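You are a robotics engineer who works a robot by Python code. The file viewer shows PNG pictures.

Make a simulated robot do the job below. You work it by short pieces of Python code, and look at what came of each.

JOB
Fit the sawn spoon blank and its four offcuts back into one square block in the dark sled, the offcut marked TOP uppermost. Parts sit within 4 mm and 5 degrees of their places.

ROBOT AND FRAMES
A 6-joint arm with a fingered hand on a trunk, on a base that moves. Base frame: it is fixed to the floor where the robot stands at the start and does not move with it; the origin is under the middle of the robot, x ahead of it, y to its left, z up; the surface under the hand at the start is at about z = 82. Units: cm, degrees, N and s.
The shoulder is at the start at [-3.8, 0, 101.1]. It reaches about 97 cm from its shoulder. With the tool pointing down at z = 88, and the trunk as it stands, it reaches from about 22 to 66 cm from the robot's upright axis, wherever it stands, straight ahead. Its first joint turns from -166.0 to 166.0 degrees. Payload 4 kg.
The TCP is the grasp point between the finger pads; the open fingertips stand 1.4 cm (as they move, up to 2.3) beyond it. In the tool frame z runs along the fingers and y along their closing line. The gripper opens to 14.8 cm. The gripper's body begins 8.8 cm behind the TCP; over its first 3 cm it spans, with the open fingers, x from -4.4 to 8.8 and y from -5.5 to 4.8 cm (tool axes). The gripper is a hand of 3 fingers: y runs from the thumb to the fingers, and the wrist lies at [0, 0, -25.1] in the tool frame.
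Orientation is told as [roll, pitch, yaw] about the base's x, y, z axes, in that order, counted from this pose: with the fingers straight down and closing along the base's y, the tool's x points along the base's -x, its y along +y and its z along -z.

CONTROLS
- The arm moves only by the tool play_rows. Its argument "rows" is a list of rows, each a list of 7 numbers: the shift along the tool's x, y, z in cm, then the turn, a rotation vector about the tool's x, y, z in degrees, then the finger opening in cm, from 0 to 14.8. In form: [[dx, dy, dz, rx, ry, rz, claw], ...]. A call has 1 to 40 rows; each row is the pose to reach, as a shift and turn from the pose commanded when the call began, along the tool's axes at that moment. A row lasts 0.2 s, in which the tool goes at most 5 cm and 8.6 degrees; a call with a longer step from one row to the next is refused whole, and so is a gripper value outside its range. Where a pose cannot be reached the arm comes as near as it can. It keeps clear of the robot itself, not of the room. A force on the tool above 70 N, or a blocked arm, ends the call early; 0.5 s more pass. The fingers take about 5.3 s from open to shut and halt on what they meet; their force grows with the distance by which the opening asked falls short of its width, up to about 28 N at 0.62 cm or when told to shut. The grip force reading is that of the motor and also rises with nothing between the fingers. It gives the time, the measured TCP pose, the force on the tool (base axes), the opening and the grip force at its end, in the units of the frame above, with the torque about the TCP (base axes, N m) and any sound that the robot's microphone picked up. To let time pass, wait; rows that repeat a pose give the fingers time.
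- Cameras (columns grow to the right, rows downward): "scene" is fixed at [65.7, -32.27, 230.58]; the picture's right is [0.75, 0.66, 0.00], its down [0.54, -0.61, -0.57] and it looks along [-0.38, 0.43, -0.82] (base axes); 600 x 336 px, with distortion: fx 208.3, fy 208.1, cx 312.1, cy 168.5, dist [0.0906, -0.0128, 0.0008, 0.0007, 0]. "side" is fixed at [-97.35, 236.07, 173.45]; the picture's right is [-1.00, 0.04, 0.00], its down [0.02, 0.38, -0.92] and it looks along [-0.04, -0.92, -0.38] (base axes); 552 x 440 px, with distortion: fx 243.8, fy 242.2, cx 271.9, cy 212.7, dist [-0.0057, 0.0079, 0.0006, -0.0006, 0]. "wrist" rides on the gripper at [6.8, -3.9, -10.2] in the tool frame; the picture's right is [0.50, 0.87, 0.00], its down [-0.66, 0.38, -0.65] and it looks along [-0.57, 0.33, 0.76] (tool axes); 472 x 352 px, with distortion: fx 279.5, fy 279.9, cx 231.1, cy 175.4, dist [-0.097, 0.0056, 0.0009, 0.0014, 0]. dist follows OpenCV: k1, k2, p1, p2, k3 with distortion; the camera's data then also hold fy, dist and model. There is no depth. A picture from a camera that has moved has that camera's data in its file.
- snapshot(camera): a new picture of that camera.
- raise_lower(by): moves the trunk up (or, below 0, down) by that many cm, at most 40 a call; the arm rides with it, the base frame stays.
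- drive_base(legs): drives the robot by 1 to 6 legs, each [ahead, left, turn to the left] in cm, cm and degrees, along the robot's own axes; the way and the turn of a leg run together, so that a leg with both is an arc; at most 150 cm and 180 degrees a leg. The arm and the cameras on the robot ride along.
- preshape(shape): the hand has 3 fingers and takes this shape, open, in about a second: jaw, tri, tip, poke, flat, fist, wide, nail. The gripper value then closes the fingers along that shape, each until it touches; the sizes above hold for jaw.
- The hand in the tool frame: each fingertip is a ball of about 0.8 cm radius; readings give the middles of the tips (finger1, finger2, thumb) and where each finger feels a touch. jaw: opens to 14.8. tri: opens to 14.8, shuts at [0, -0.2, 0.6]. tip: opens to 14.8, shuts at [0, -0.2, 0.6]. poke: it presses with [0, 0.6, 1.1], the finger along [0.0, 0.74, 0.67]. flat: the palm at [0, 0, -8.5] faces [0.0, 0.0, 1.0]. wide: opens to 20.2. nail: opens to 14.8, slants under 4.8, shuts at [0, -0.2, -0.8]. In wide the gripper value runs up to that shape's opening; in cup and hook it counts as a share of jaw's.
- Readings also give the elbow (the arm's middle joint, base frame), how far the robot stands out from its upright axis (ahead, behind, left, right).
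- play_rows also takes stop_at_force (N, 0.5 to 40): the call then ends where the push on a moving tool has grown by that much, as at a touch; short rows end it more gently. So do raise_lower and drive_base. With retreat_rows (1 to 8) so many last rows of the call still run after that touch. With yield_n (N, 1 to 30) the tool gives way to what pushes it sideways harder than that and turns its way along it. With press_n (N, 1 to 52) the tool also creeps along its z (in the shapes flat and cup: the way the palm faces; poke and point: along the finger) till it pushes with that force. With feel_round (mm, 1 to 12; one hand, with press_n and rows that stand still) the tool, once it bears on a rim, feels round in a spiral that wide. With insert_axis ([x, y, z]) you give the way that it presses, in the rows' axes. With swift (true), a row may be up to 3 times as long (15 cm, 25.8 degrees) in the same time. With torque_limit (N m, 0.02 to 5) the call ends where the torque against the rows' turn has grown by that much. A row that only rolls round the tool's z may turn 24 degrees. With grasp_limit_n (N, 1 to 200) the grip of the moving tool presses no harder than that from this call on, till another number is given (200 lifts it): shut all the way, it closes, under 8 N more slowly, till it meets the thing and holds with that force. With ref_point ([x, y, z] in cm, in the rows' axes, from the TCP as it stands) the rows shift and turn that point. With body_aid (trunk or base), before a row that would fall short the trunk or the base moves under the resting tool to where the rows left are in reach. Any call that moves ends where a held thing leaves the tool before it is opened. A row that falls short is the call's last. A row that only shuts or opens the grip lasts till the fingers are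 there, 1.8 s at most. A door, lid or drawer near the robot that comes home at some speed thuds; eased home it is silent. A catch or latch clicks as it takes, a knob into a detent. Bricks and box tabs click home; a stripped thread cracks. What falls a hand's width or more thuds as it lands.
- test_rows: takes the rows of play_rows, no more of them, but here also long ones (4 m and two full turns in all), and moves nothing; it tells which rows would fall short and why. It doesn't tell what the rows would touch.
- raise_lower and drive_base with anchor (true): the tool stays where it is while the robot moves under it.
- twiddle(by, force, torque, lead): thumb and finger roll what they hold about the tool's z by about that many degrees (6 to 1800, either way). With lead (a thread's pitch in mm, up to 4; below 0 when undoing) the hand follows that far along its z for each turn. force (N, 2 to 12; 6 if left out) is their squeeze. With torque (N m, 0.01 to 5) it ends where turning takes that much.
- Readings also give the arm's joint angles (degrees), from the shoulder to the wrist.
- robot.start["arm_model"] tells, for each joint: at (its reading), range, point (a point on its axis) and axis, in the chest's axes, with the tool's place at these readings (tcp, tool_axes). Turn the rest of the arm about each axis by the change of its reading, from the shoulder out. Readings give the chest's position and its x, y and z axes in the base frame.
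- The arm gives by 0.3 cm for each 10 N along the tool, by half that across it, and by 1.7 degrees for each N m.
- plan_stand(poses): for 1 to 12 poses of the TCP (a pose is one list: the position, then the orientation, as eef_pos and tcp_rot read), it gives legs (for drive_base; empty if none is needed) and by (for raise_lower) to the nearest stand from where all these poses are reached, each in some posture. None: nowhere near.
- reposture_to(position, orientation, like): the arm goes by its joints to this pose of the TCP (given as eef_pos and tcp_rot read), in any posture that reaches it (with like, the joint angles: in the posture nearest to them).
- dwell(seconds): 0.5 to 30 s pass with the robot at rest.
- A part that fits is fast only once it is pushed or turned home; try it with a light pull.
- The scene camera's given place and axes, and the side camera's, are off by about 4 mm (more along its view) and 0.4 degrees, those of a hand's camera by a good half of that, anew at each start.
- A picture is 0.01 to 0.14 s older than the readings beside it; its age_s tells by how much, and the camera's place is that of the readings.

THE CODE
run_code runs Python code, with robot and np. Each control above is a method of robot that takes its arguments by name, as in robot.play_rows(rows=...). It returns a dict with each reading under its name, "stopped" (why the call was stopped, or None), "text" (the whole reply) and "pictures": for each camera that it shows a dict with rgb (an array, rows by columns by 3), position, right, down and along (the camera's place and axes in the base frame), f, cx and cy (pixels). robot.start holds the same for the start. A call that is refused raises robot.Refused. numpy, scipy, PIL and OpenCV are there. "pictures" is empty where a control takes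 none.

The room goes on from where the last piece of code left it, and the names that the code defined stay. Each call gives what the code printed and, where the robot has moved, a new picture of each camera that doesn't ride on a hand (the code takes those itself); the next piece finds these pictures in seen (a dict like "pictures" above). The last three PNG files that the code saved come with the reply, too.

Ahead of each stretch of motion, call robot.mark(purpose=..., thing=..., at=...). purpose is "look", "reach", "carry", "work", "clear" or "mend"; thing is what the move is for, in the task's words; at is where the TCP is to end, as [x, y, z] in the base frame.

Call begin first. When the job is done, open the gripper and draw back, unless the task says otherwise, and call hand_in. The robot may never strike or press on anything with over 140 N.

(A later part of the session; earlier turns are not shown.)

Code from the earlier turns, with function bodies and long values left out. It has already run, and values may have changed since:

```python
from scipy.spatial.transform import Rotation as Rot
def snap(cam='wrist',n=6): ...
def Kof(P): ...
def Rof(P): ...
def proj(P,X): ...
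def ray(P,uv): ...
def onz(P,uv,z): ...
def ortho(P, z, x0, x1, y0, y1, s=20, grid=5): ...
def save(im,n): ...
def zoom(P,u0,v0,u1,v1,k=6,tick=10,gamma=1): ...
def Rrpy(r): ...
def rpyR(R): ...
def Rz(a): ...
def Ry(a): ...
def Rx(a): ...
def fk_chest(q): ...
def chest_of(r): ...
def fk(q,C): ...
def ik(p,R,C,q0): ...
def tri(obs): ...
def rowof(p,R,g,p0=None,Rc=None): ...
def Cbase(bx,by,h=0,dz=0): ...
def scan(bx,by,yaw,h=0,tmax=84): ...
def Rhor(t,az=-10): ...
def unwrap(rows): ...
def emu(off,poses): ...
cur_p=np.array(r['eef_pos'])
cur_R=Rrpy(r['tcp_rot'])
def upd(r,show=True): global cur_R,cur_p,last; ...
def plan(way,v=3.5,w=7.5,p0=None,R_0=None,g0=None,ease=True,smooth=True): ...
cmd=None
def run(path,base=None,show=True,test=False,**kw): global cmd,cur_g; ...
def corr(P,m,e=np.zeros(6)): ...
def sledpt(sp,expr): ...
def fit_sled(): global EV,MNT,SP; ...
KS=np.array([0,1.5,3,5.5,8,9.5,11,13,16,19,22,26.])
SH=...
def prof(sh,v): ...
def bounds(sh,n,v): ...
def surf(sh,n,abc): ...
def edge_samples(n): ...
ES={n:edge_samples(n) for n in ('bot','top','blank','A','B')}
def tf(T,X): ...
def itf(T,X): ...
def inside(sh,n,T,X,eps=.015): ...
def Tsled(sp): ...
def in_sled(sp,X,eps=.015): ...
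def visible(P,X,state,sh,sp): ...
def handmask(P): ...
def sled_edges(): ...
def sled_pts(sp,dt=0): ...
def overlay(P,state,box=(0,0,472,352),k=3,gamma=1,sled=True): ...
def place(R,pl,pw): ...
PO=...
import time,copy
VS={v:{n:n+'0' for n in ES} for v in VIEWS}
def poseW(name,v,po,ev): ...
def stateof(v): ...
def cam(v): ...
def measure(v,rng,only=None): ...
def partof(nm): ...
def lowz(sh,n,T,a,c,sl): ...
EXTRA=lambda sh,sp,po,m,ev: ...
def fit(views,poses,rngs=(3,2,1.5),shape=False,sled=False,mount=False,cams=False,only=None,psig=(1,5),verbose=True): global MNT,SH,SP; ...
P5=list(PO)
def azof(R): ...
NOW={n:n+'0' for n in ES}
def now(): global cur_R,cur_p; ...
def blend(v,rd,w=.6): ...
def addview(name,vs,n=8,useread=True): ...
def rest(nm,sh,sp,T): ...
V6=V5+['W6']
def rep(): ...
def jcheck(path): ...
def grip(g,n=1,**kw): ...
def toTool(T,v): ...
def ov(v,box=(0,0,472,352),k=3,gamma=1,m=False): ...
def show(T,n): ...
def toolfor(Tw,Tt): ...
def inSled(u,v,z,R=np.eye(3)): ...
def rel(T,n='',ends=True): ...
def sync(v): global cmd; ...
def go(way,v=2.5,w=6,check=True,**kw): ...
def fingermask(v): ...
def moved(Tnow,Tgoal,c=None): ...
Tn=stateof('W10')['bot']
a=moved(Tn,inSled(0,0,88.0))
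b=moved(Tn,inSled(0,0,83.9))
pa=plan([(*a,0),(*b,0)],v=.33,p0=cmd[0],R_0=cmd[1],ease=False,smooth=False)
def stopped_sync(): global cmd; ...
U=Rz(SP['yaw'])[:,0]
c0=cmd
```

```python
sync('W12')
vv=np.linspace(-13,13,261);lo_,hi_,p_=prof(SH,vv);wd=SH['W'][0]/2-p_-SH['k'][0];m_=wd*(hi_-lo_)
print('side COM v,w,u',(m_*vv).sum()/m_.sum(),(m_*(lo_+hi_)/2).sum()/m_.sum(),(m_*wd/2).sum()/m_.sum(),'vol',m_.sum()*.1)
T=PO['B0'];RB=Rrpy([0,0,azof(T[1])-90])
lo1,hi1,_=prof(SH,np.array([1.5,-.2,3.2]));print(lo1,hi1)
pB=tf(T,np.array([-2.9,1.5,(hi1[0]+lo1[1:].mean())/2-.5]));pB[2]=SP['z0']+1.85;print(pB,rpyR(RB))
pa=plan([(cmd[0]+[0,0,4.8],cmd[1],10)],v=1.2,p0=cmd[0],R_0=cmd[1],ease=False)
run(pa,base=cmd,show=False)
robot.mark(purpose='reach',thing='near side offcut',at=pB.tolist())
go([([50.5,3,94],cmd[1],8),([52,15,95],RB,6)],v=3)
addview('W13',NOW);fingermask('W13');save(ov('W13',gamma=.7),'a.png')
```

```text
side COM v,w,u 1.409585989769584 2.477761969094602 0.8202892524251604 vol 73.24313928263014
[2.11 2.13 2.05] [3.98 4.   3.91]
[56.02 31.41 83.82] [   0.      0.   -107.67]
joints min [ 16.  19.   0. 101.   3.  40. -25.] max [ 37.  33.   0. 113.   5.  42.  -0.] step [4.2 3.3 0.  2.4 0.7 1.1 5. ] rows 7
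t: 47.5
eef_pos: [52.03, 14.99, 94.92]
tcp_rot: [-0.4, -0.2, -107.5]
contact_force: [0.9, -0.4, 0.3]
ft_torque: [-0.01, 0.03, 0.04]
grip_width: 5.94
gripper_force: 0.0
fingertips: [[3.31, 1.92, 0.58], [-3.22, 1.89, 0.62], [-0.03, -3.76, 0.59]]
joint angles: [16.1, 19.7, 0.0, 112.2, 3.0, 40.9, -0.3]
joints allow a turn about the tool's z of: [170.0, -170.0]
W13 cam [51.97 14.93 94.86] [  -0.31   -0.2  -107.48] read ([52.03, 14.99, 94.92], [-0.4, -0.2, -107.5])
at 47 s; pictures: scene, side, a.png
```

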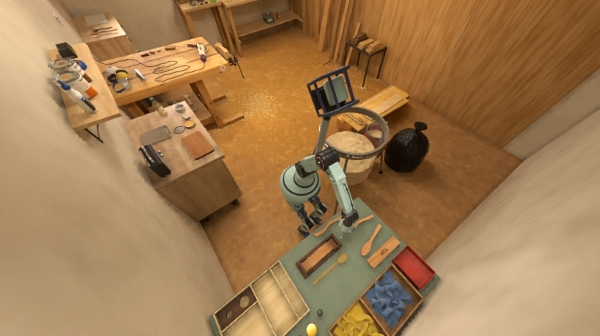

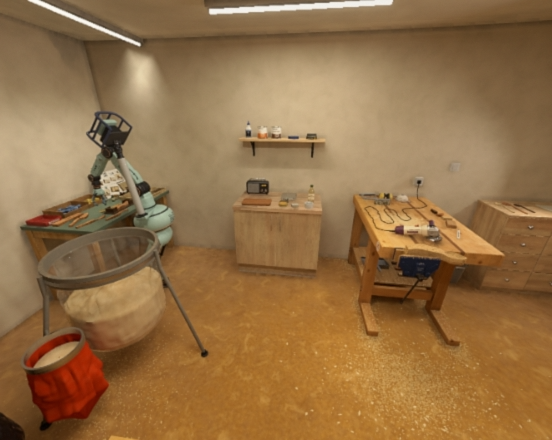

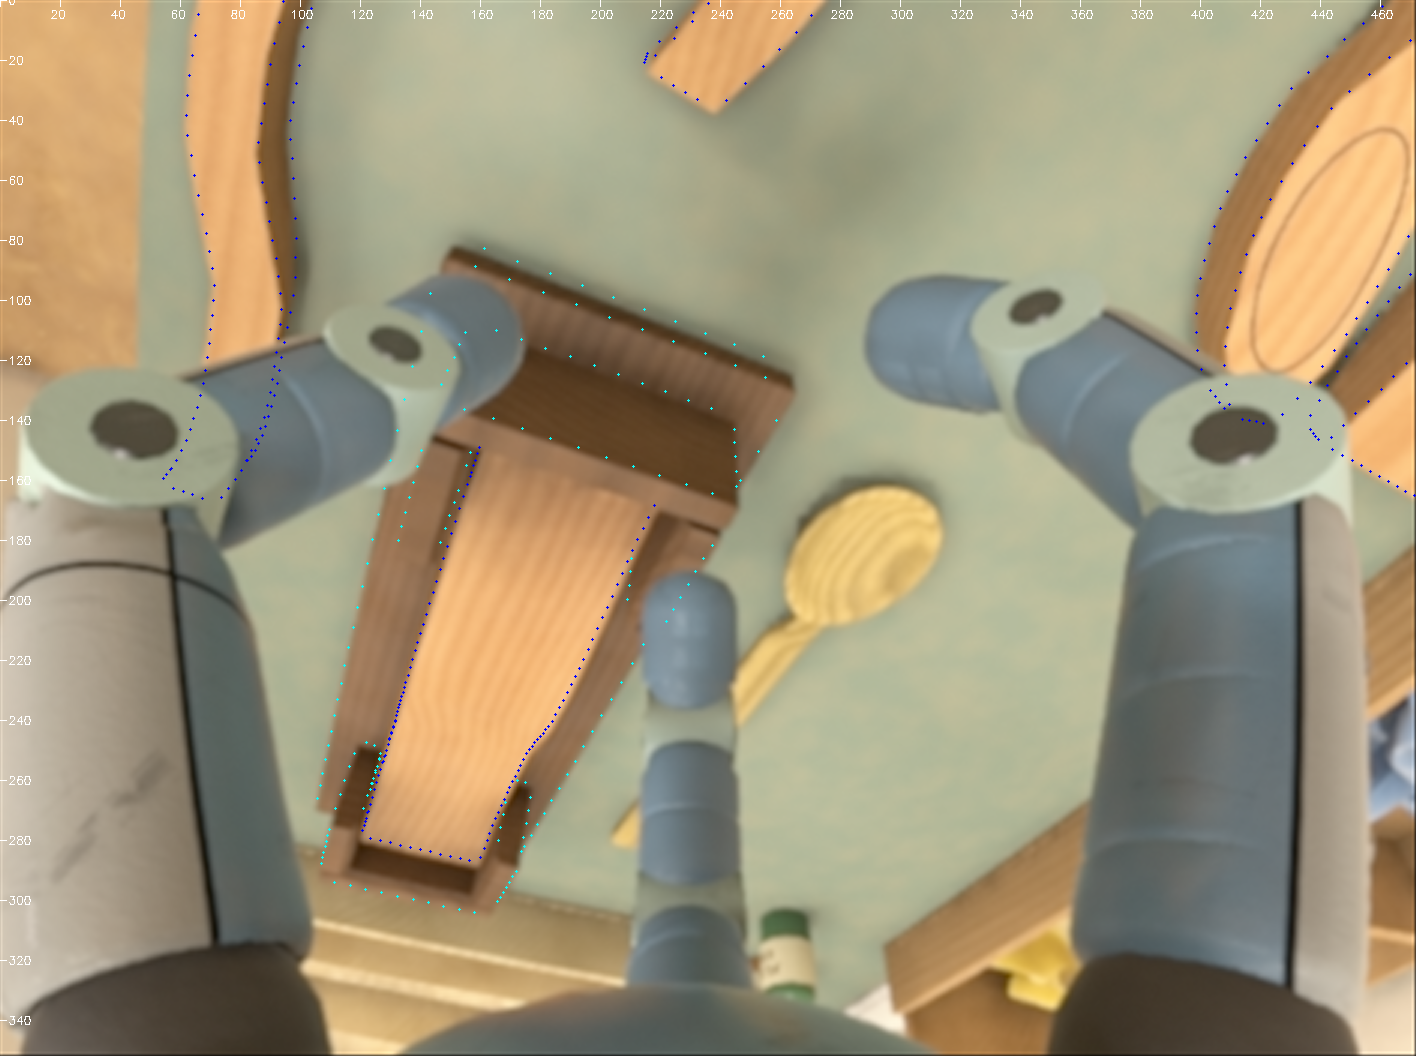

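```python
EXTRA=lambda sh,sp,po,m,ev:[(sp['zb']-83.36)/.07]
PO['bot@d']=PO['bot@'];VS['W11']['bot']='bot@d'
fit(['W12','W13'],['bot1'],(5,3),cams=True,verbose=False)
VA=V6+['W7','W10','W11','W12','W13'];PA=P5+['bot0b','bot@c','bot@d','bot1']
sd=fit(VA,PA,(2.5,1.6,1.5),True,True,True,True);rep();rel(PO['bot1'])
T=PO['B0'];RB=Rrpy([0,0,azof(T[1])-90]);lo1,hi1,_=prof(SH,np.array([1.4,-.3,3.1]))
pB=tf(T,np.array([-2.9,1.4,(hi1[0]+lo1[1:].mean())/2-.5]));pB[2]=SP['z0']+1.75;print(pB,rpyR(RB))
sync('W13')
go([(pB+[0,0,5],RB,4.5)],v=3)
addview('W14',NOW);fingermask('W14');save(ov('W14'),'a.png')
```

```text
W0  bot:82/0.09 top:75/0.13 blank:110/0.13 A:91/0.14 B:104/0.11 sled:119/0.19
W1  bot:107/0.09 top:124/0.11 blank:151/0.13 A:64/0.10 B:80/0.10 sled:130/0.14
W2  bot:11/0.08 top:145/0.09 blank:146/0.15 B:116/0.13
W3  bot:136/0.07 top:66/0.11 blank:76/0.16 A:32/0.17 B:10/0.11 sled:152/0.17
W4  bot:112/0.13 top:15/0.11 sled:9/0.40
W6  bot:94/0.13
W7  bot:91/0.10
W10  bot:62/0.10 sled:26/0.09
W11  bot:61/0.09 sled:36/0.23
W12  bot:75/0.11 sled:43/0.18
W13  bot:60/0.08 top:19/0.20 blank:45/0.23 A:49/0.21 B:10/0.08 sled:86/0.19
{'L': array([26.01]), 'W': array([5.85]), 'H': array([5.29]), 'k': array([0.13]), 'lo': array([2.27, 1.64, 1.24, 0.93, 0.92, 1.23, 1.69, 2.16, 2.08, 1.6 , 1.05, 0.86]), 'T': array([1.96, 1.98, 2.01, 1.98, 1.93, 1.92, 1.9 , 1.85, 1.85, 1.87, 1.91, 1.92]), 'p': array([0.69, 1.55, 1.98, 2.25, 1.97, 1.45, 0.98, 0.74, 0.78, 0.96, 1.19, 1.13])}
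{'cx': 47.86, 'cy': -4.59, 'yaw': -10.66, 'z0': 82.02, 'zb': 83.36, 'zt': 87.51, 'bw': 5.42, 'bl': 15.98, 'iw': 3.03, 'il': 13.13, 't': 1.15, 'vc': 8.51, 'c': 0.18, 'ch': 0.36}
[0.03 0.07 0.02 0.1  0.01 0.15]
 in sled: origin [ 0.15 -0.04  0.01] euler [ 0.   -0.13 -0.15]
[55.97 31.29 83.77] [   0.      0.   -107.63]
joints min [ -5.  20.   0. 109.  -1.  35.  -0.] max [ 16.  29.   0. 113.   3.  41.  24.] step [4.  2.  0.  1.3 0.8 1.4 4.5] rows 7
t: 49.3
eef_pos: [56.01, 31.31, 89.09]
tcp_rot: [0.0, 0.2, -107.5]
contact_force: [0.1, 0.6, 0.3]
ft_torque: [0.0, 0.0, -0.01]
grip_width: 4.35
gripper_force: 0.1
fingertips: [[2.56, 1.5, 0.57], [-2.55, 1.47, 0.51], [0.02, -3.0, 0.6]]
joint angles: [-4.7, 28.4, 0.0, 108.6, -0.9, 35.1, 23.2]
joints allow a turn about the tool's z of: [150.0, -190.0]
W14 cam [55.87 31.3  89.03] [   0.02    0.31 -107.43] read ([56.01, 31.31, 89.09], [0.0, 0.2, -107.5])
at 49 s; pictures: scene, side, a.png
```

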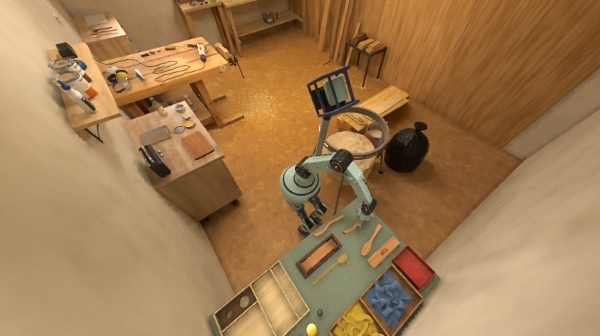

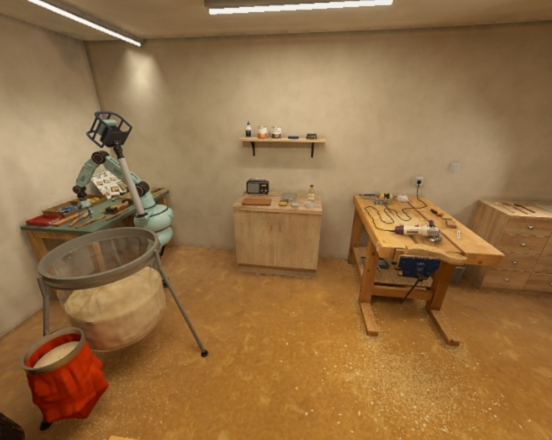

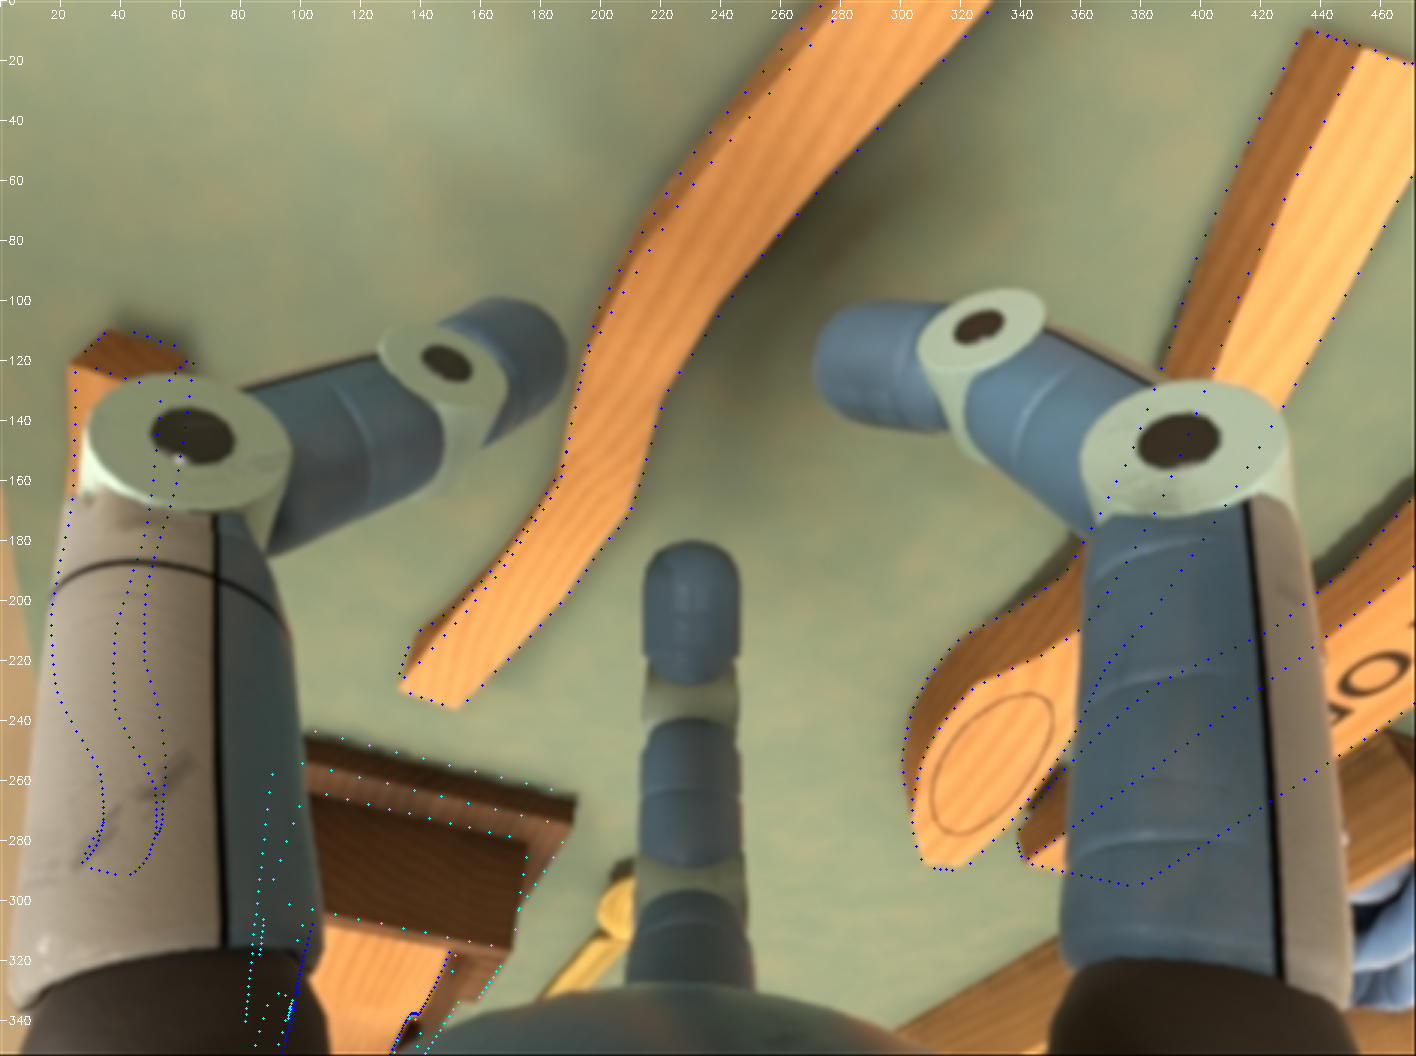

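```python
sync('W14')
go([(pB,RB,4.5)],v=.5,stop_at_force=4,check=False,show=False);stopped_sync()
grip(2.0,1)
```

```text
t: 53.0
eef_pos: [56.05, 31.32, 83.53]
tcp_rot: [0.4, 0.0, -108.0]
contact_force: [0.2, 0.1, -0.7]
mean force: [-0.02, 0.36, 0.35]
ft_torque: [0.02, 0.02, 0.01]
grip_width: 2.62
gripper_force: 11.9
fingertips: [[0.7, 0.9, 0.09], [-0.83, 0.91, 0.15], [0.03, -2.03, 0.52]]
touch: [[0.64, 0.27, 0.4], [-0.79, 0.45, 0.38], [-0.03, -1.53, 0.52]]
joint angles: [-4.7, 34.8, 0.0, 108.6, -1.8, 28.3, 24.6]
joints allow a turn about the tool's z of: [150.0, -190.0]
at 53 s; pictures: scene, side
```

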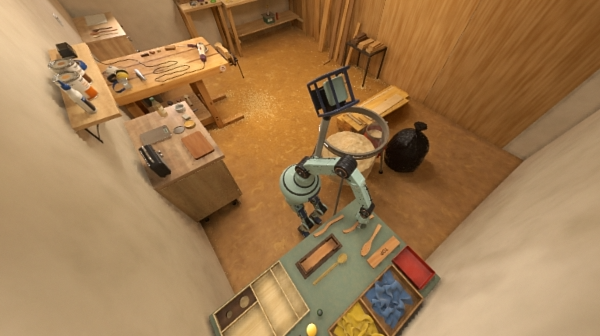

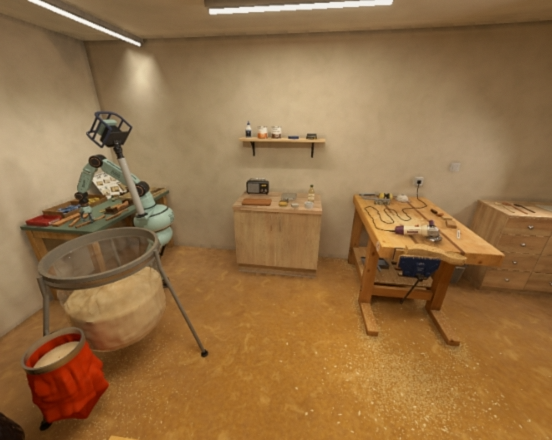

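```python
addview('W15',NOW);fingermask('W15');sync('W15')
PO['B@a']=toTool(PO['B0'],'W15');NOW['B']='B@a';VS['W15']=dict(NOW)
fit(['W15'],['B@a'],(8,4,2,1.5),only=['B'],psig=(.3,2));show(stateof('W15')['B'],'B');show(PO['B0'],'B0');show(PO['B@a'],'B@a');save(ov('W15'),'b.png')
def restB(dz): return inSled(-.72,1.6,SP['zt']+SH['W'][0]/2+dz,Rz(.55)@Ry(-90))
p1,R1=toolfor(restB(1.2),PO['B@a']);print(p1,rpyR(R1))
robot.mark(purpose='carry',thing='near side offcut',at=(p1-[0,0,1.2]).tolist())
go([(cmd[0]+[0,0,4],cmd[1],2),([53.5,24,92],cmd[1],2),(p1+[1.5,5,1.6],R1,2),(p1,R1,2)],v=2.2)
PO['B@b']=PO['B@a'];NOW['B']='B@b'
addview('W16',NOW);fingermask('W16')
fit(['W16'],['B@b'],(8,4,2,1.5),only=['B'],psig=(.3,2));show(PO['B@b'],'B@b')
def rel2(T,R0_=Ry(-90)):
    Ts=Tsled(SP);R=Ts[1].T@T[1]@R0_.T;print('origin',itf(Ts,T[0]),'euler',Rot.from_matrix(R).as_euler('xyz',degrees=True))
rel2(stateof('W16')['B']);save(ov('W16',gamma=.7),'a.png')
```

```text
W15 cam [55.88 31.29 83.58] [   0.52   -0.03 -107.88] read ([56.05, 31.32, 83.53], [0.4, 0.0, -108.0])
W15  B:92/0.26
B centre [55.55 30.06 83.23] origin [57.74 29.31 85.45] euler [175.6  -84.79 165.94]
B0 centre [55.58 29.95 82.95] origin [57.94 29.2  84.98] euler [-176.74  -89.24  159.11]
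B@a centre [-1.32 -0.03  0.32] origin [-1.36  2.3  -1.88] euler [ -4.91  85.24 -94.4 ]
[45.26 -1.16 89.94] [ -4.75  -0.37 -99.59]
joints min [ -5.  22.   0. 108.  -2.  28. -29.] max [ 37.  35.   0. 115.   3.  42.  25.] step [3.1 2.4 0.  1.6 0.8 2.2 4.2] rows 19
t: 57.3
eef_pos: [45.47, -1.32, 90.08]
tcp_rot: [-5.1, -0.6, -99.5]
contact_force: [-0.4, 0.3, 0.5]
ft_torque: [0.02, 0.03, 0.03]
grip_width: 2.49
gripper_force: 11.7
fingertips: [[0.71, 0.7, 0.06], [-0.82, 0.91, 0.18], [-0.02, -2.06, 0.53]]
touch: [[0.65, 0.31, 0.4], [-0.83, 0.38, 0.52], [0.03, -1.46, 0.54]]
joint angles: [36.5, 29.5, 0.0, 107.0, 2.9, 41.6, -28.7]
joints allow a turn about the tool's z of: [200.0, -140.0]
W16 cam [45.33 -1.25 90.06] [ -5.2   -0.49 -99.65] read ([45.47, -1.32, 90.08], [-5.1, -0.6, -99.5])
W16  B:85/0.37
B@b centre [-1.12 -0.08  0.26] origin [-1.14  2.25 -1.92] euler [  4.21  85.57 -85.1 ]
origin [-0.57  1.72 91.8 ] euler [-0.94  0.71  0.42]
at 57 s; pictures: scene, side, b.png, a.png
```

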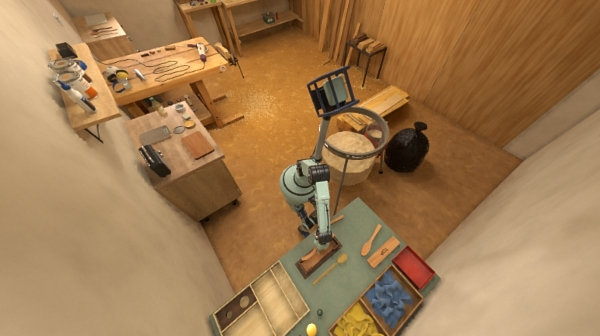

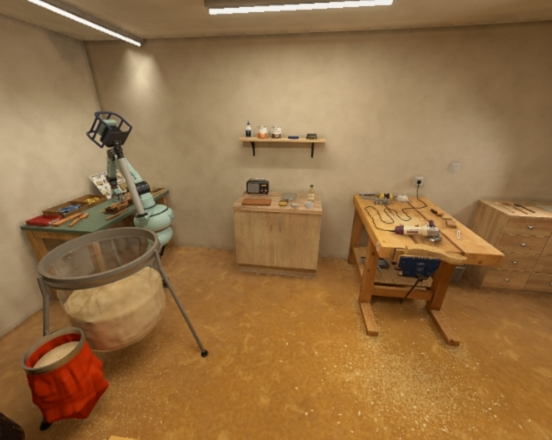

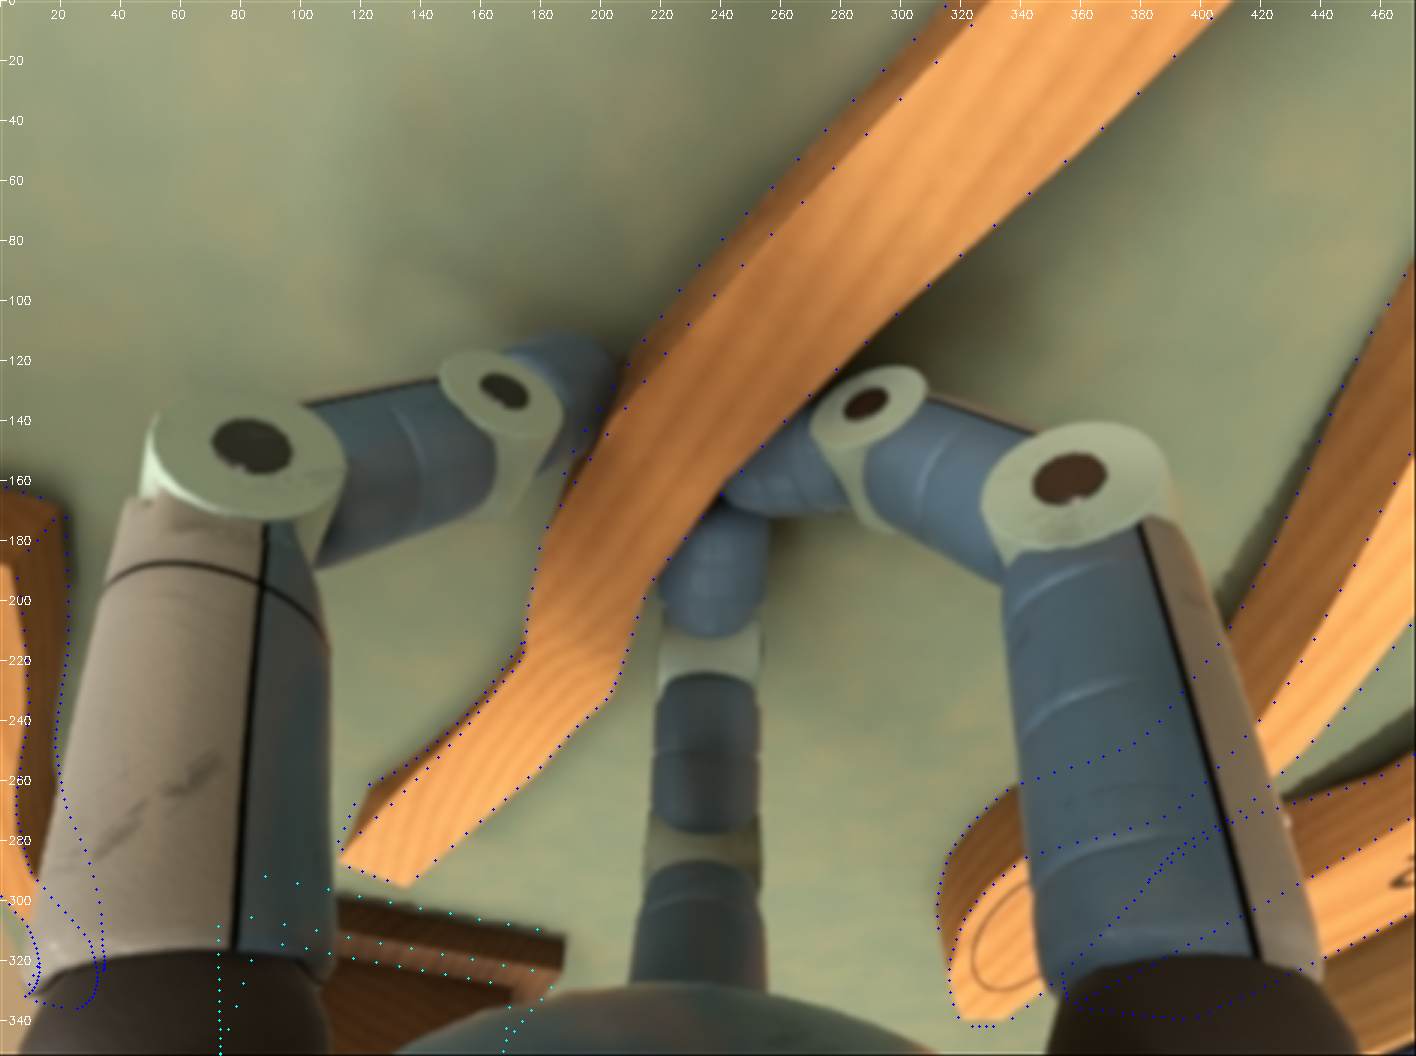

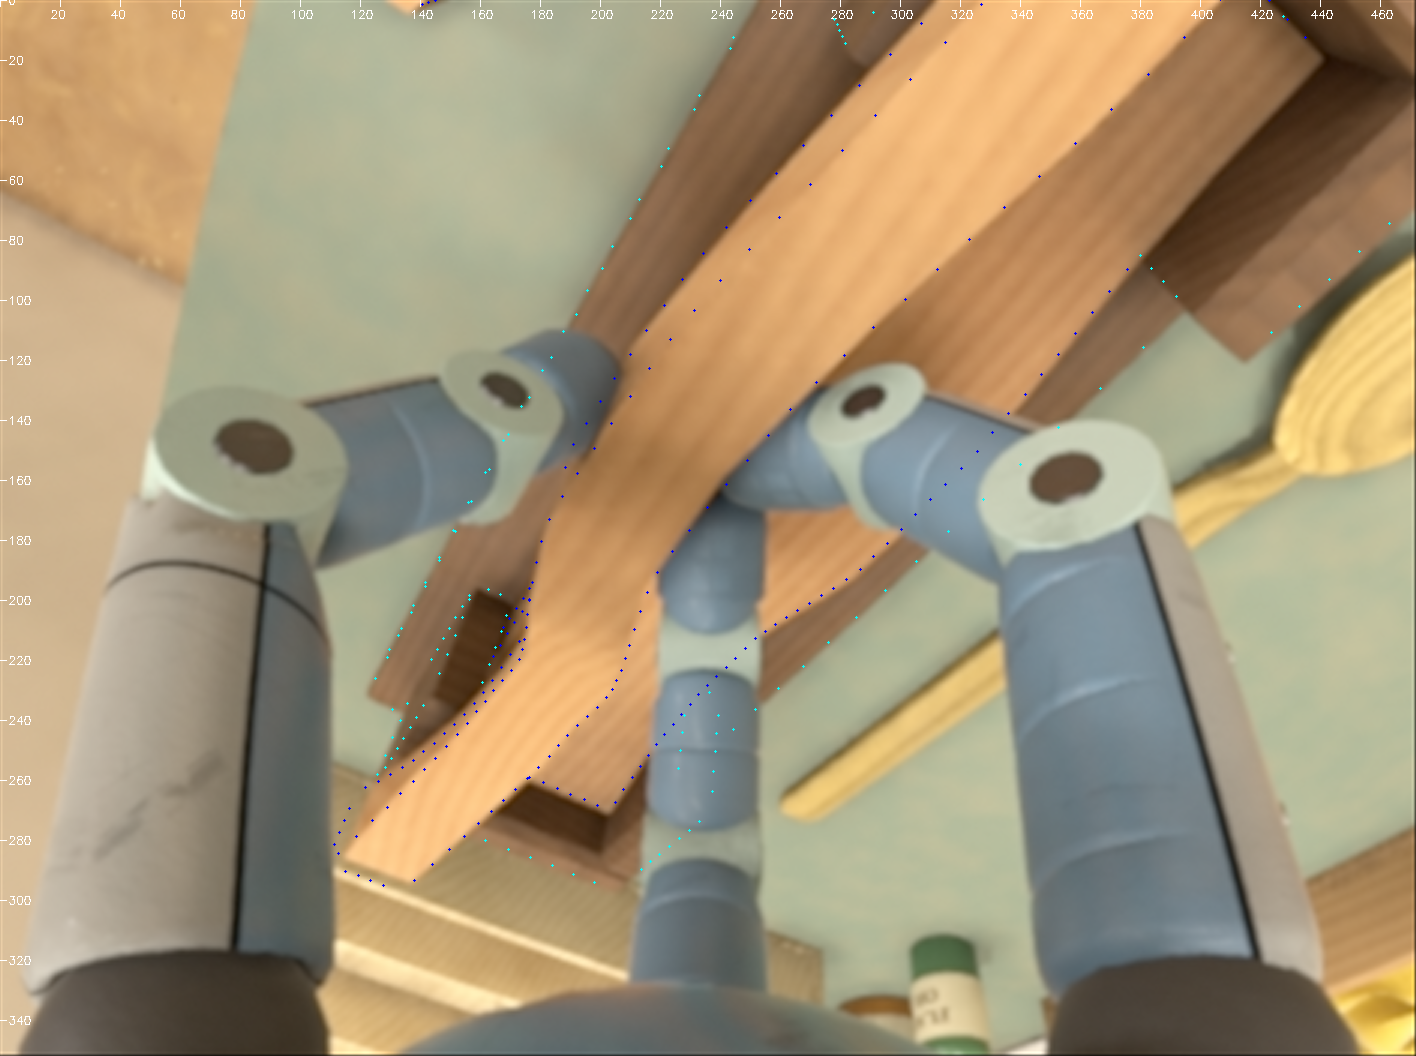

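```python
bak=copy.deepcopy((SH,SP,MNT,PO,EV,KS));prof_old=prof
fine=np.linspace(0,26,261);ref=np.array(prof_old(SH,(fine/26-.5)*SH['L'][0]))
def prof(sh,v):
    s=(np.asarray(v)/sh['L'][0]+.5)*26
    lo=np.interp(s,KS,sh['lo']);return lo,lo+np.interp(s,KS,sh['T']),np.interp(s,KS,sh['p'])
def score(views):
    t=[]
    for v in views:
        P=cam(v);st=stateof(v)
        for n,(idx,uv,nr,w) in measure(v,2).items():
            if n!='sled': t.append(np.abs(((proj(P,tf(st[n],surf(SH,n,ES[n][0])[idx]))-uv)*nr).sum(1)))
    t=np.concatenate(t);return len(t),t.mean().round(3),np.median(t).round(3)
res={}
VB=['W0','W2','W3','W7','W13','W14','W15']
for N in (10,12,13,14):
    SH,SP,MNT,PO,EV,_=copy.deepcopy(bak);KS=np.linspace(0,26,N+1)
    SH['lo']=np.interp(KS,fine,ref[0]);SH['T']=np.interp(KS,fine,ref[1]-ref[0]);SH['p']=np.interp(KS,fine,ref[2]);SHP=copy.deepcopy(SH);SHP['k']=np.array([.1])
    t0=time.time();fit(VB,['B@a'],(3,2),shape=True,cams=True,verbose=False)
    print(N,score(VB),time.time()-t0,SH['lo'],SH['T'],SH['p']);res[N]=copy.deepcopy((SH,SP,MNT,PO,EV,KS))
```

```text
10 (1897, np.float64(0.237), np.float64(0.152)) 4.11540150642395 [2.2  1.31 0.96 0.85 1.5  2.2  2.14 1.76 1.25 0.91 0.88] [1.94 2.01 1.99 1.94 1.91 1.86 1.83 1.85 1.92 1.94 1.92] [0.72 1.96 2.26 2.07 1.11 0.7  0.75 0.88 1.06 1.18 1.14]
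12 (1891, np.float64(0.194), np.float64(0.136)) 4.269414186477661 [2.22 1.44 0.99 0.92 0.97 1.67 2.17 2.19 1.9  1.51 1.1  0.9  0.88] [1.94 2.03 2.03 1.96 1.92 1.9  1.85 1.84 1.84 1.88 1.93 1.94 1.92] [0.7  1.83 2.19 2.24 1.8  0.97 0.72 0.74 0.83 0.97 1.12 1.18 1.13]
13 (1905, np.float64(0.207), np.float64(0.137)) 4.35150933265686 [2.22 1.48 1.02 0.93 0.88 1.37 2.01 2.21 2.09 1.8  1.4  1.05 0.9  0.87] [1.94 2.03 2.03 1.97 1.93 1.91 1.87 1.84 1.84 1.85 1.9  1.94 1.94 1.92] [0.68 1.79 2.16 2.25 2.   1.25 0.76 0.73 0.77 0.87 1.   1.13 1.19 1.12]
14 (1895, np.float64(0.206), np.float64(0.139)) 4.49860954284668 [2.23 1.51 1.09 0.92 0.89 1.14 1.76 2.16 2.2  1.98 1.7  1.31 1.03 0.89 0.88] [1.95 2.03 2.05 2.   1.95 1.93 1.9  1.85 1.84 1.84 1.86 1.91 1.94 1.94 1.92] [0.67 1.73 2.11 2.26 2.1  1.54 0.89 0.72 0.75 0.79 0.91 1.03 1.14 1.18 1.12]
at 57 s; pictures: none, as the robot has not moved
```

```python
SH,SP,MNT,PO,EV,KS=copy.deepcopy(res[12]);SHP=copy.deepcopy(SH)
PO['B@b']=PO['B@a']
fit(['W16'],['B@b'],(4,3,2),cams=True,psig=(.2,1.5),verbose=False)
VA=V6+['W7','W10','W11','W12','W13','W14','W15','W16'];PA=P5+['bot0b','bot@c','bot@d','bot1','B@a','B@b']
sd=fit(VA,PA,(2.5,1.6,1.5),True,True,True,True);rep();rel(PO['bot1'])
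rel2(stateof('W16')['B']);print([round(float(sd[('B@b',i)]),2) for i in range(6)])
T=stateof('W15')['B'];print('lowest',[round(lowz(SH,'B',T,0,c,sl)-SP['z0'],2) for c in (0,1) for sl in (slice(0,1),slice(10,16),slice(26,30),slice(52,53))])
save(ov('W16',gamma=.9),'a.png');save(ov('W15'),'b.png')
```

```text
W0  bot:82/0.08 top:71/0.12 blank:110/0.13 A:93/0.14 B:119/0.13 sled:119/0.23
W1  bot:112/0.09 top:125/0.15 blank:150/0.14 A:64/0.09 B:82/0.10 sled:131/0.17
W2  bot:11/0.04 top:145/0.10 blank:145/0.15 B:117/0.14
W3  bot:136/0.10 top:66/0.07 blank:77/0.14 A:31/0.20 B:10/0.12 sled:147/0.17
W4  bot:112/0.15 top:13/0.07 sled:9/0.46
W6  bot:93/0.09
W7  bot:92/0.10
W10  bot:62/0.11 sled:26/0.08
W11  bot:61/0.09 sled:35/0.21
W12  bot:74/0.10 sled:43/0.22
W13  bot:59/0.10 top:19/0.12 blank:46/0.23 A:49/0.17 B:10/0.13 sled:85/0.13
W14  bot:18/0.13 top:24/0.18 blank:83/0.16 A:22/0.21 B:94/0.21 sled:51/0.23
W15  top:8/0.45 blank:61/0.19 A:9/0.45 B:102/0.18 sled:24/0.38
W16  bot:27/0.15 A:2/0.51 B:90/0.26 sled:48/0.35
{'L': array([26.04]), 'W': array([5.84]), 'H': array([5.33]), 'k': array([0.09]), 'lo': array([2.23, 1.46, 1.01, 0.94, 0.97, 1.66, 2.19, 2.2 , 1.93, 1.52, 1.11, 0.9 , 0.9 ]), 'T': array([1.94, 2.06, 2.07, 1.95, 1.92, 1.91, 1.85, 1.83, 1.82, 1.88, 1.92, 1.92, 1.9 ]), 'p': array([0.71, 1.8 , 2.19, 2.23, 1.82, 0.99, 0.73, 0.74, 0.83, 0.98, 1.12, 1.2 , 1.16])}
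{'cx': 47.88, 'cy': -4.59, 'yaw': -10.64, 'z0': 82.0, 'zb': 83.36, 'zt': 87.51, 'bw': 5.43, 'bl': 16.0, 'iw': 3.03, 'il': 13.12, 't': 1.16, 'vc': 8.5, 'c': 0.18, 'ch': 0.36}
[ 0.05  0.07  0.04  0.1  -0.01  0.17]
 in sled: origin [ 0.15 -0.1   0.01] euler [-0.   -0.13 -0.13]
origin [-0.57  1.6  91.64] euler [-0.85  0.47  0.55]
[0.07, 0.04, 0.08, 0.38, 0.2, 0.14]
lowest [np.float64(0.24), np.float64(0.38), np.float64(0.28), np.float64(0.46), np.float64(0.04), np.float64(0.17), np.float64(0.09), np.float64(0.26)]
at 57 s; pictures: a.png, b.png
```

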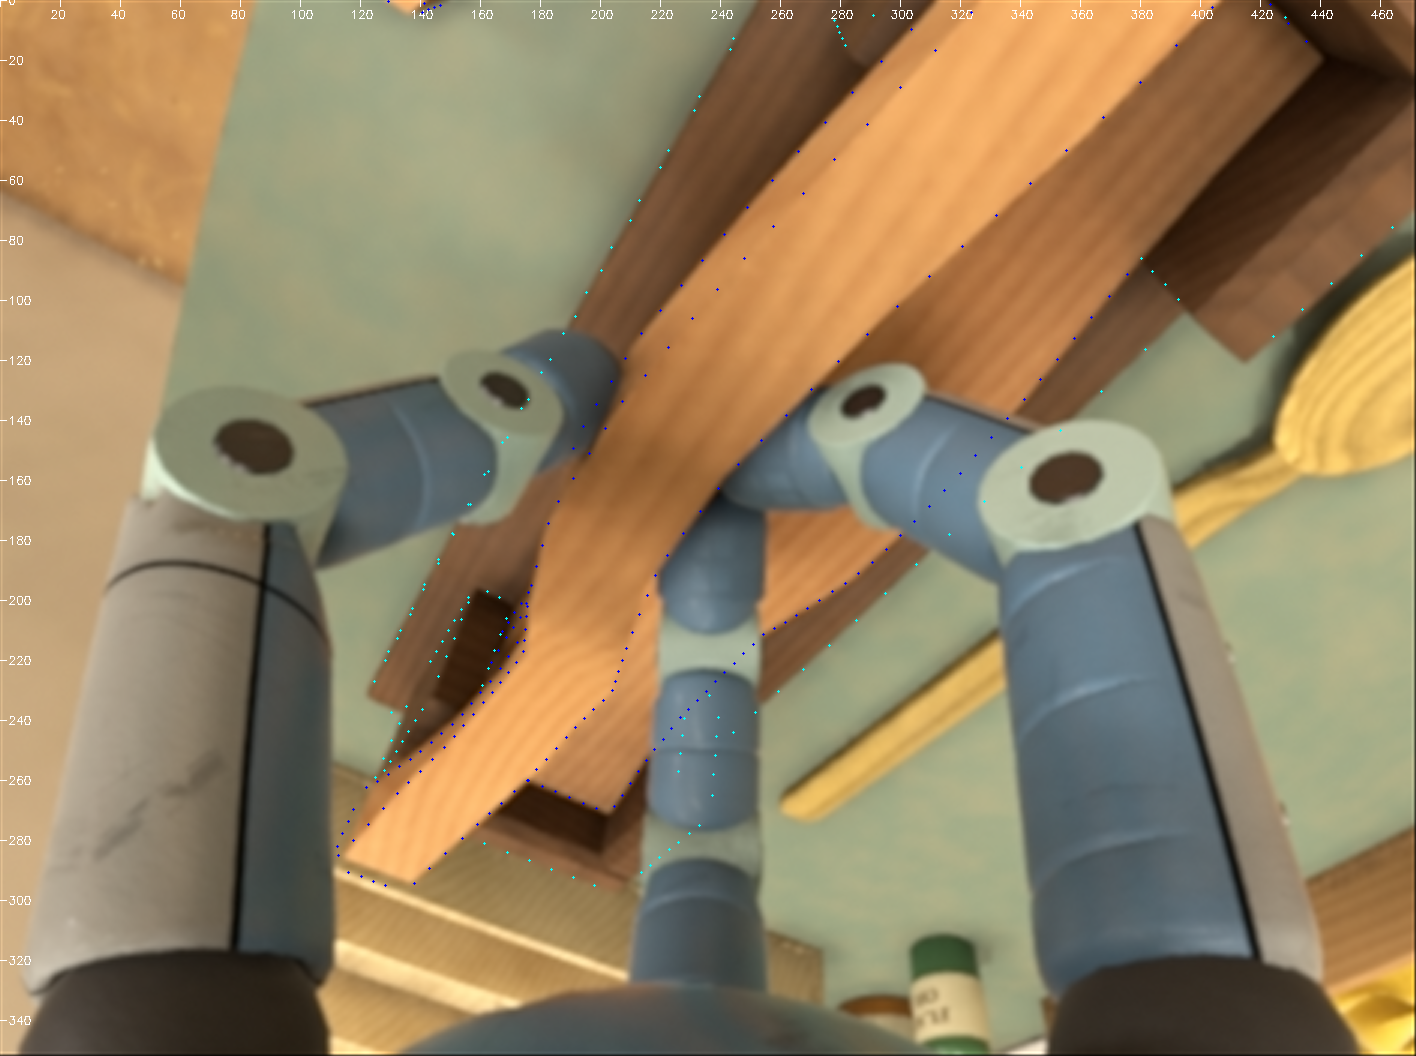

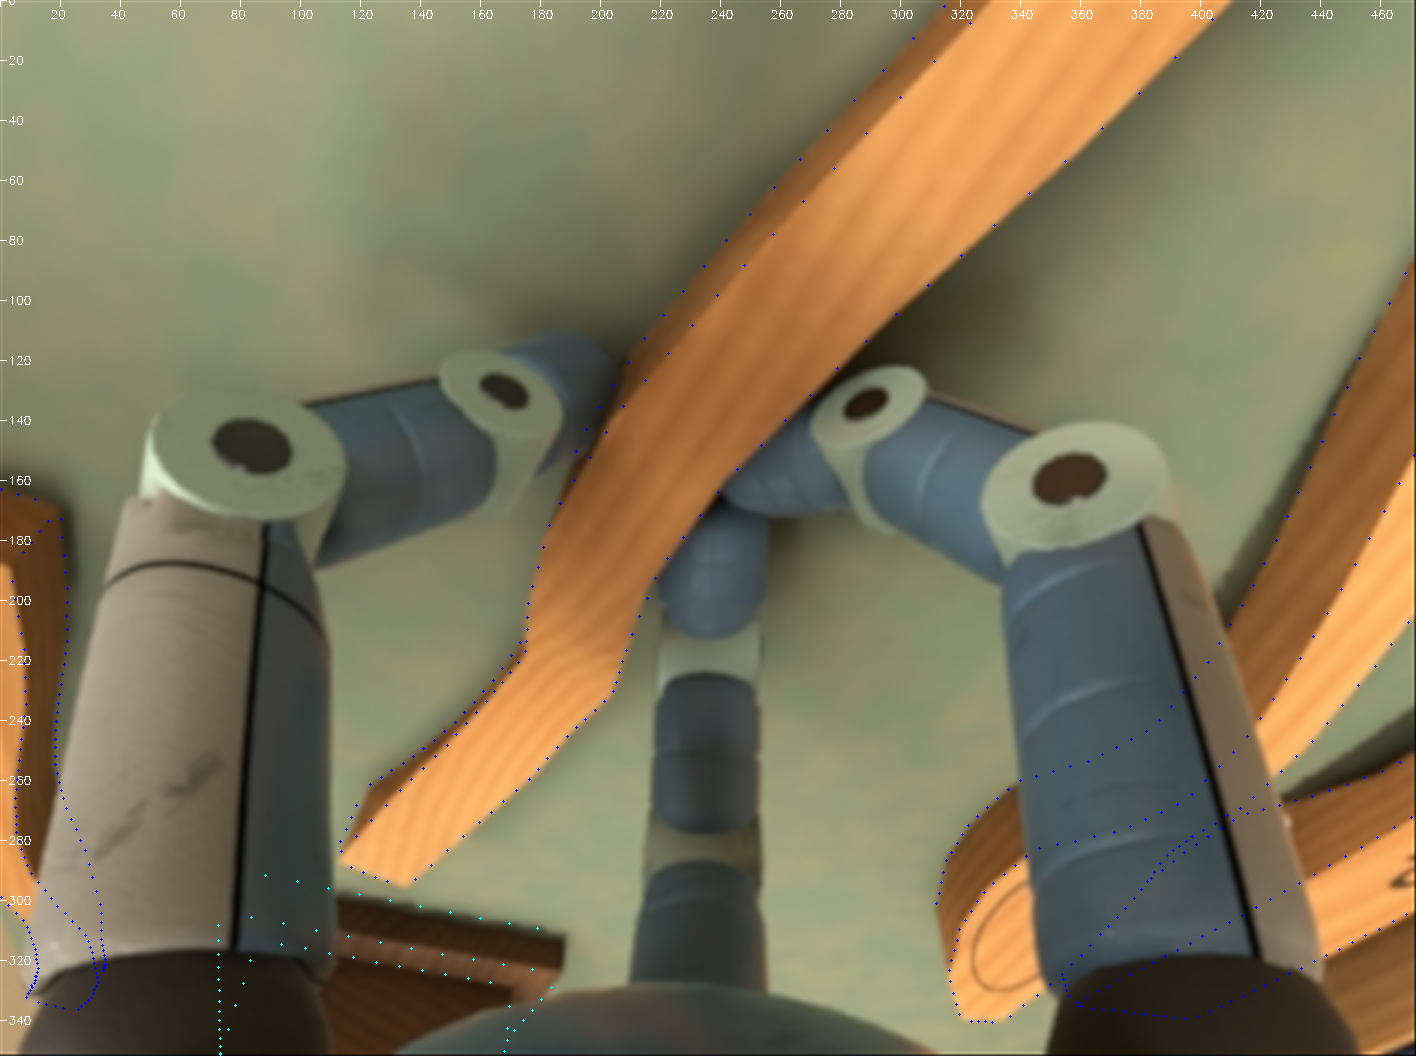

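```python
Tn=stateof('W16')['B']
def restB(dz,rx=0): return inSled(-.7,1.6,SP['zt']+SH['W'][0]/2+dz,Rz(.55)@Rx(rx)@Ry(-90))
a=moved(Tn,restB(.45,-.3));b=moved(Tn,restB(-.35,-.3))
pa=plan([(*a,2)],v=.35,p0=cmd[0],R_0=cmd[1],ease=False)+plan([(*b,2)],v=.12,p0=a[0],R_0=a[1],ease=False)
run(pa,base=cmd,stop_at_force=2.5);stopped_sync()
PO['B@c']=PO['B@b'];NOW['B']='B@c'
addview('W17',NOW);fingermask('W17')
fit(['W17'],['B@c'],(5,3,2,1.5),cams=True,psig=(.2,1.5));rel2(stateof('W17')['B']);print(SP['zt']+SH['W'][0]/2);save(ov('W17',gamma=.9),'a.png')
```

```text
STOPPED stopped in row 9: the force on the tool changed by as much as was asked; the commanded pose now lies on the row's line, as far along as the tool got
t: 59.5
eef_pos: [45.27, -1.15, 88.91]
tcp_rot: [-4.5, 0.2, -99.5]
contact_force: [-1.3, 0.1, -0.8]
ft_torque: [-0.02, -0.01, 0.0]
grip_width: 2.5
gripper_force: 11.8
fingertips: [[0.71, 0.7, 0.06], [-0.82, 0.75, 0.21], [-0.02, -2.06, 0.53]]
touch: [[0.63, 0.3, 0.39], [-0.76, 0.26, 0.55], [0.0, -1.65, 0.56]]
joint angles: [36.9, 30.5, 0.0, 107.8, 4.4, 39.7, -30.4]
joints allow a turn about the tool's z of: [200.0, -140.0]
stopped in row 9: the force on the tool changed by as much as was asked; the commanded pose now lies on the row's line, as far along as the tool got
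W17 cam [45.19 -1.11 88.82] [ -4.54   0.29 -99.43] read ([45.27, -1.15, 88.91], [-4.5, 0.2, -99.5])
W17  bot:29/0.15 A:3/0.10 B:89/0.21 sled:41/0.26
origin [-0.81  1.61 90.48] euler [-0.   -0.32  1.23]
90.43023090628522
at 59 s; pictures: scene, side, a.png
```

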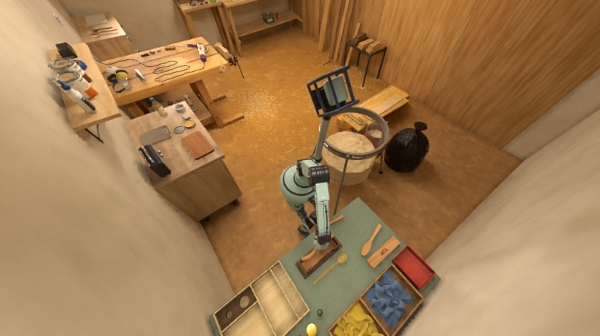

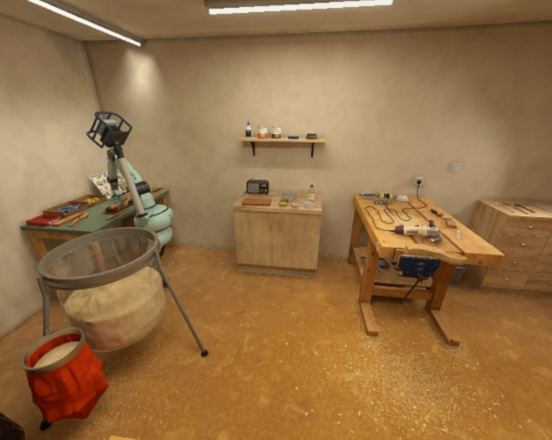

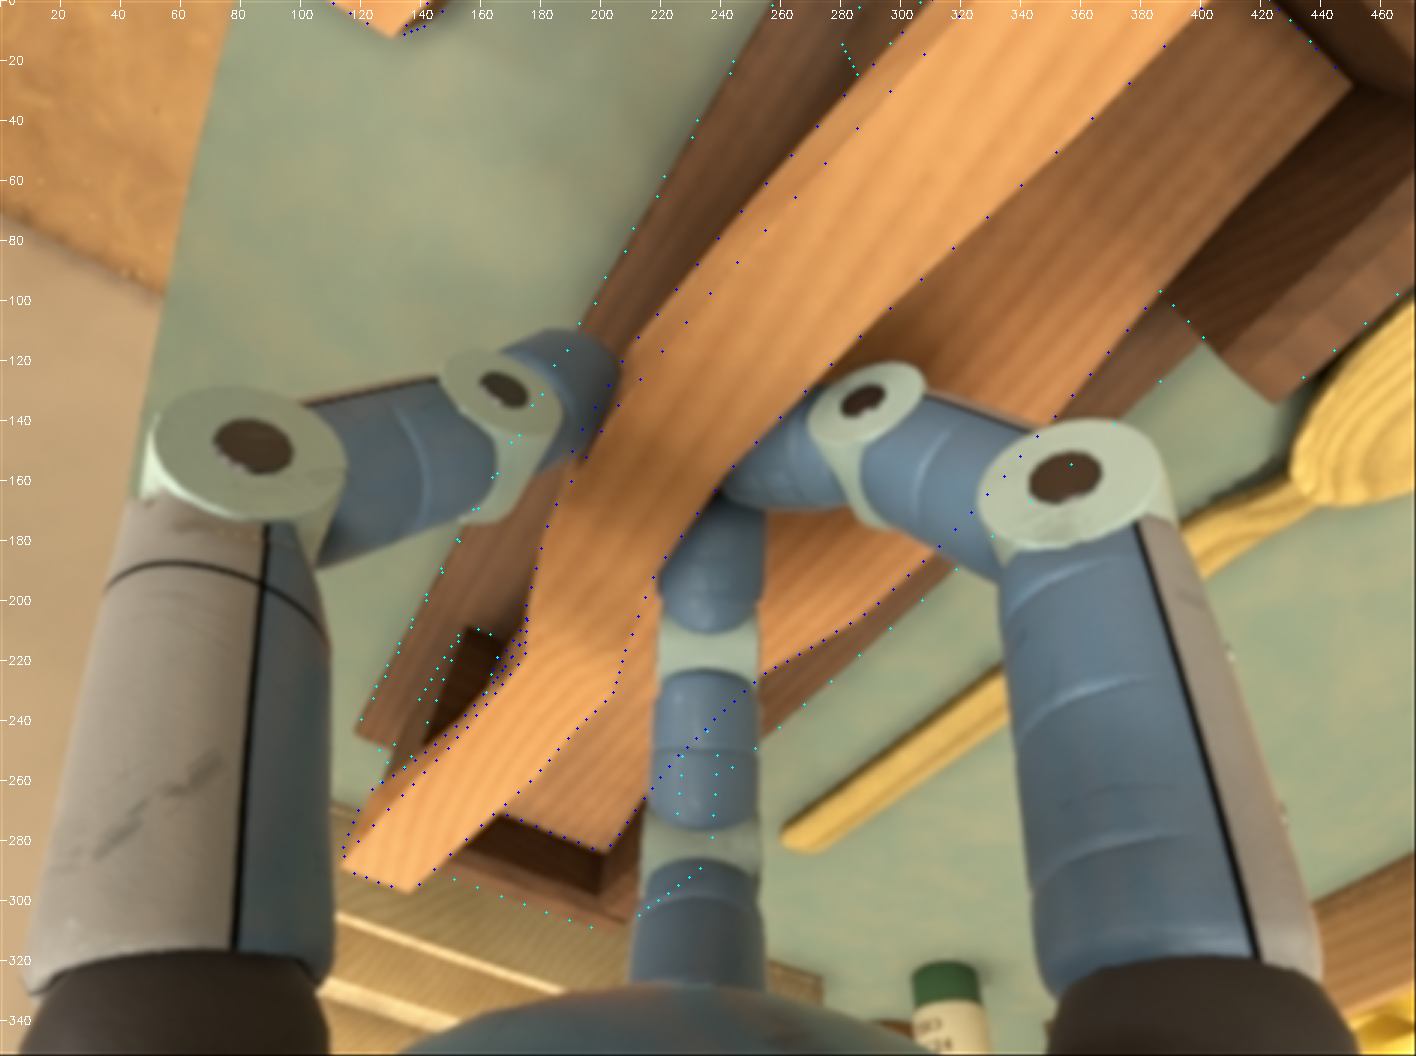

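```python
robot.mark(purpose='clear',thing='near side offcut',at=(cur_p+[0,0,4]).tolist())
sync('W17');grip(4.4,1)
PO['Br']=stateof('W17')['B'];NOW['B']='Br'
addview('W18',NOW);fingermask('W18')
_rest2=rest
def rest(nm,sh,sp,T):
    if nm=='Br': return [(lowz(sh,'B',T,0,c,sl)-sp['zt'])/.04 for c in(0,1) for sl in (slice(0,1),slice(52,53))]
    if nm=='Ar': return [(lowz(sh,'A',T,0,c,sl)-sp['zt'])/.06 for c in(0,1) for sl in (slice(0,1),slice(51,52))]
    return _rest2(nm,sh,sp,T)
fit(['W18'],['Br'],(8,5,3,2,1.5),cams=True,psig=(.3,2));rel2(PO['Br']);save(ov('W18',gamma=.9),'a.png')
```

```text
t: 60.7
eef_pos: [45.26, -1.15, 88.91]
tcp_rot: [-4.5, 0.2, -99.5]
contact_force: [-0.1, -0.1, 0.4]
mean force: [-0.2, 0.16, 0.25]
ft_torque: [-0.02, 0.01, -0.02]
grip_width: 4.48
gripper_force: 0.1
fingertips: [[2.46, 1.44, 0.59], [-2.44, 1.5, 0.42], [0.03, -3.21, 0.67]]
joint angles: [36.9, 30.5, 0.0, 107.8, 4.4, 39.7, -30.5]
joints allow a turn about the tool's z of: [200.0, -140.0]
W18 cam [45.19 -1.11 88.82] [ -4.53   0.31 -99.43] read ([45.26, -1.15, 88.91], [-4.5, 0.2, -99.5])
W18  bot:31/0.09 A:3/0.23 B:106/0.21 sled:47/0.31
origin [-0.85  1.59 90.43] euler [-0.01  0.05  1.24]
at 61 s; pictures: scene, side, a.png
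```

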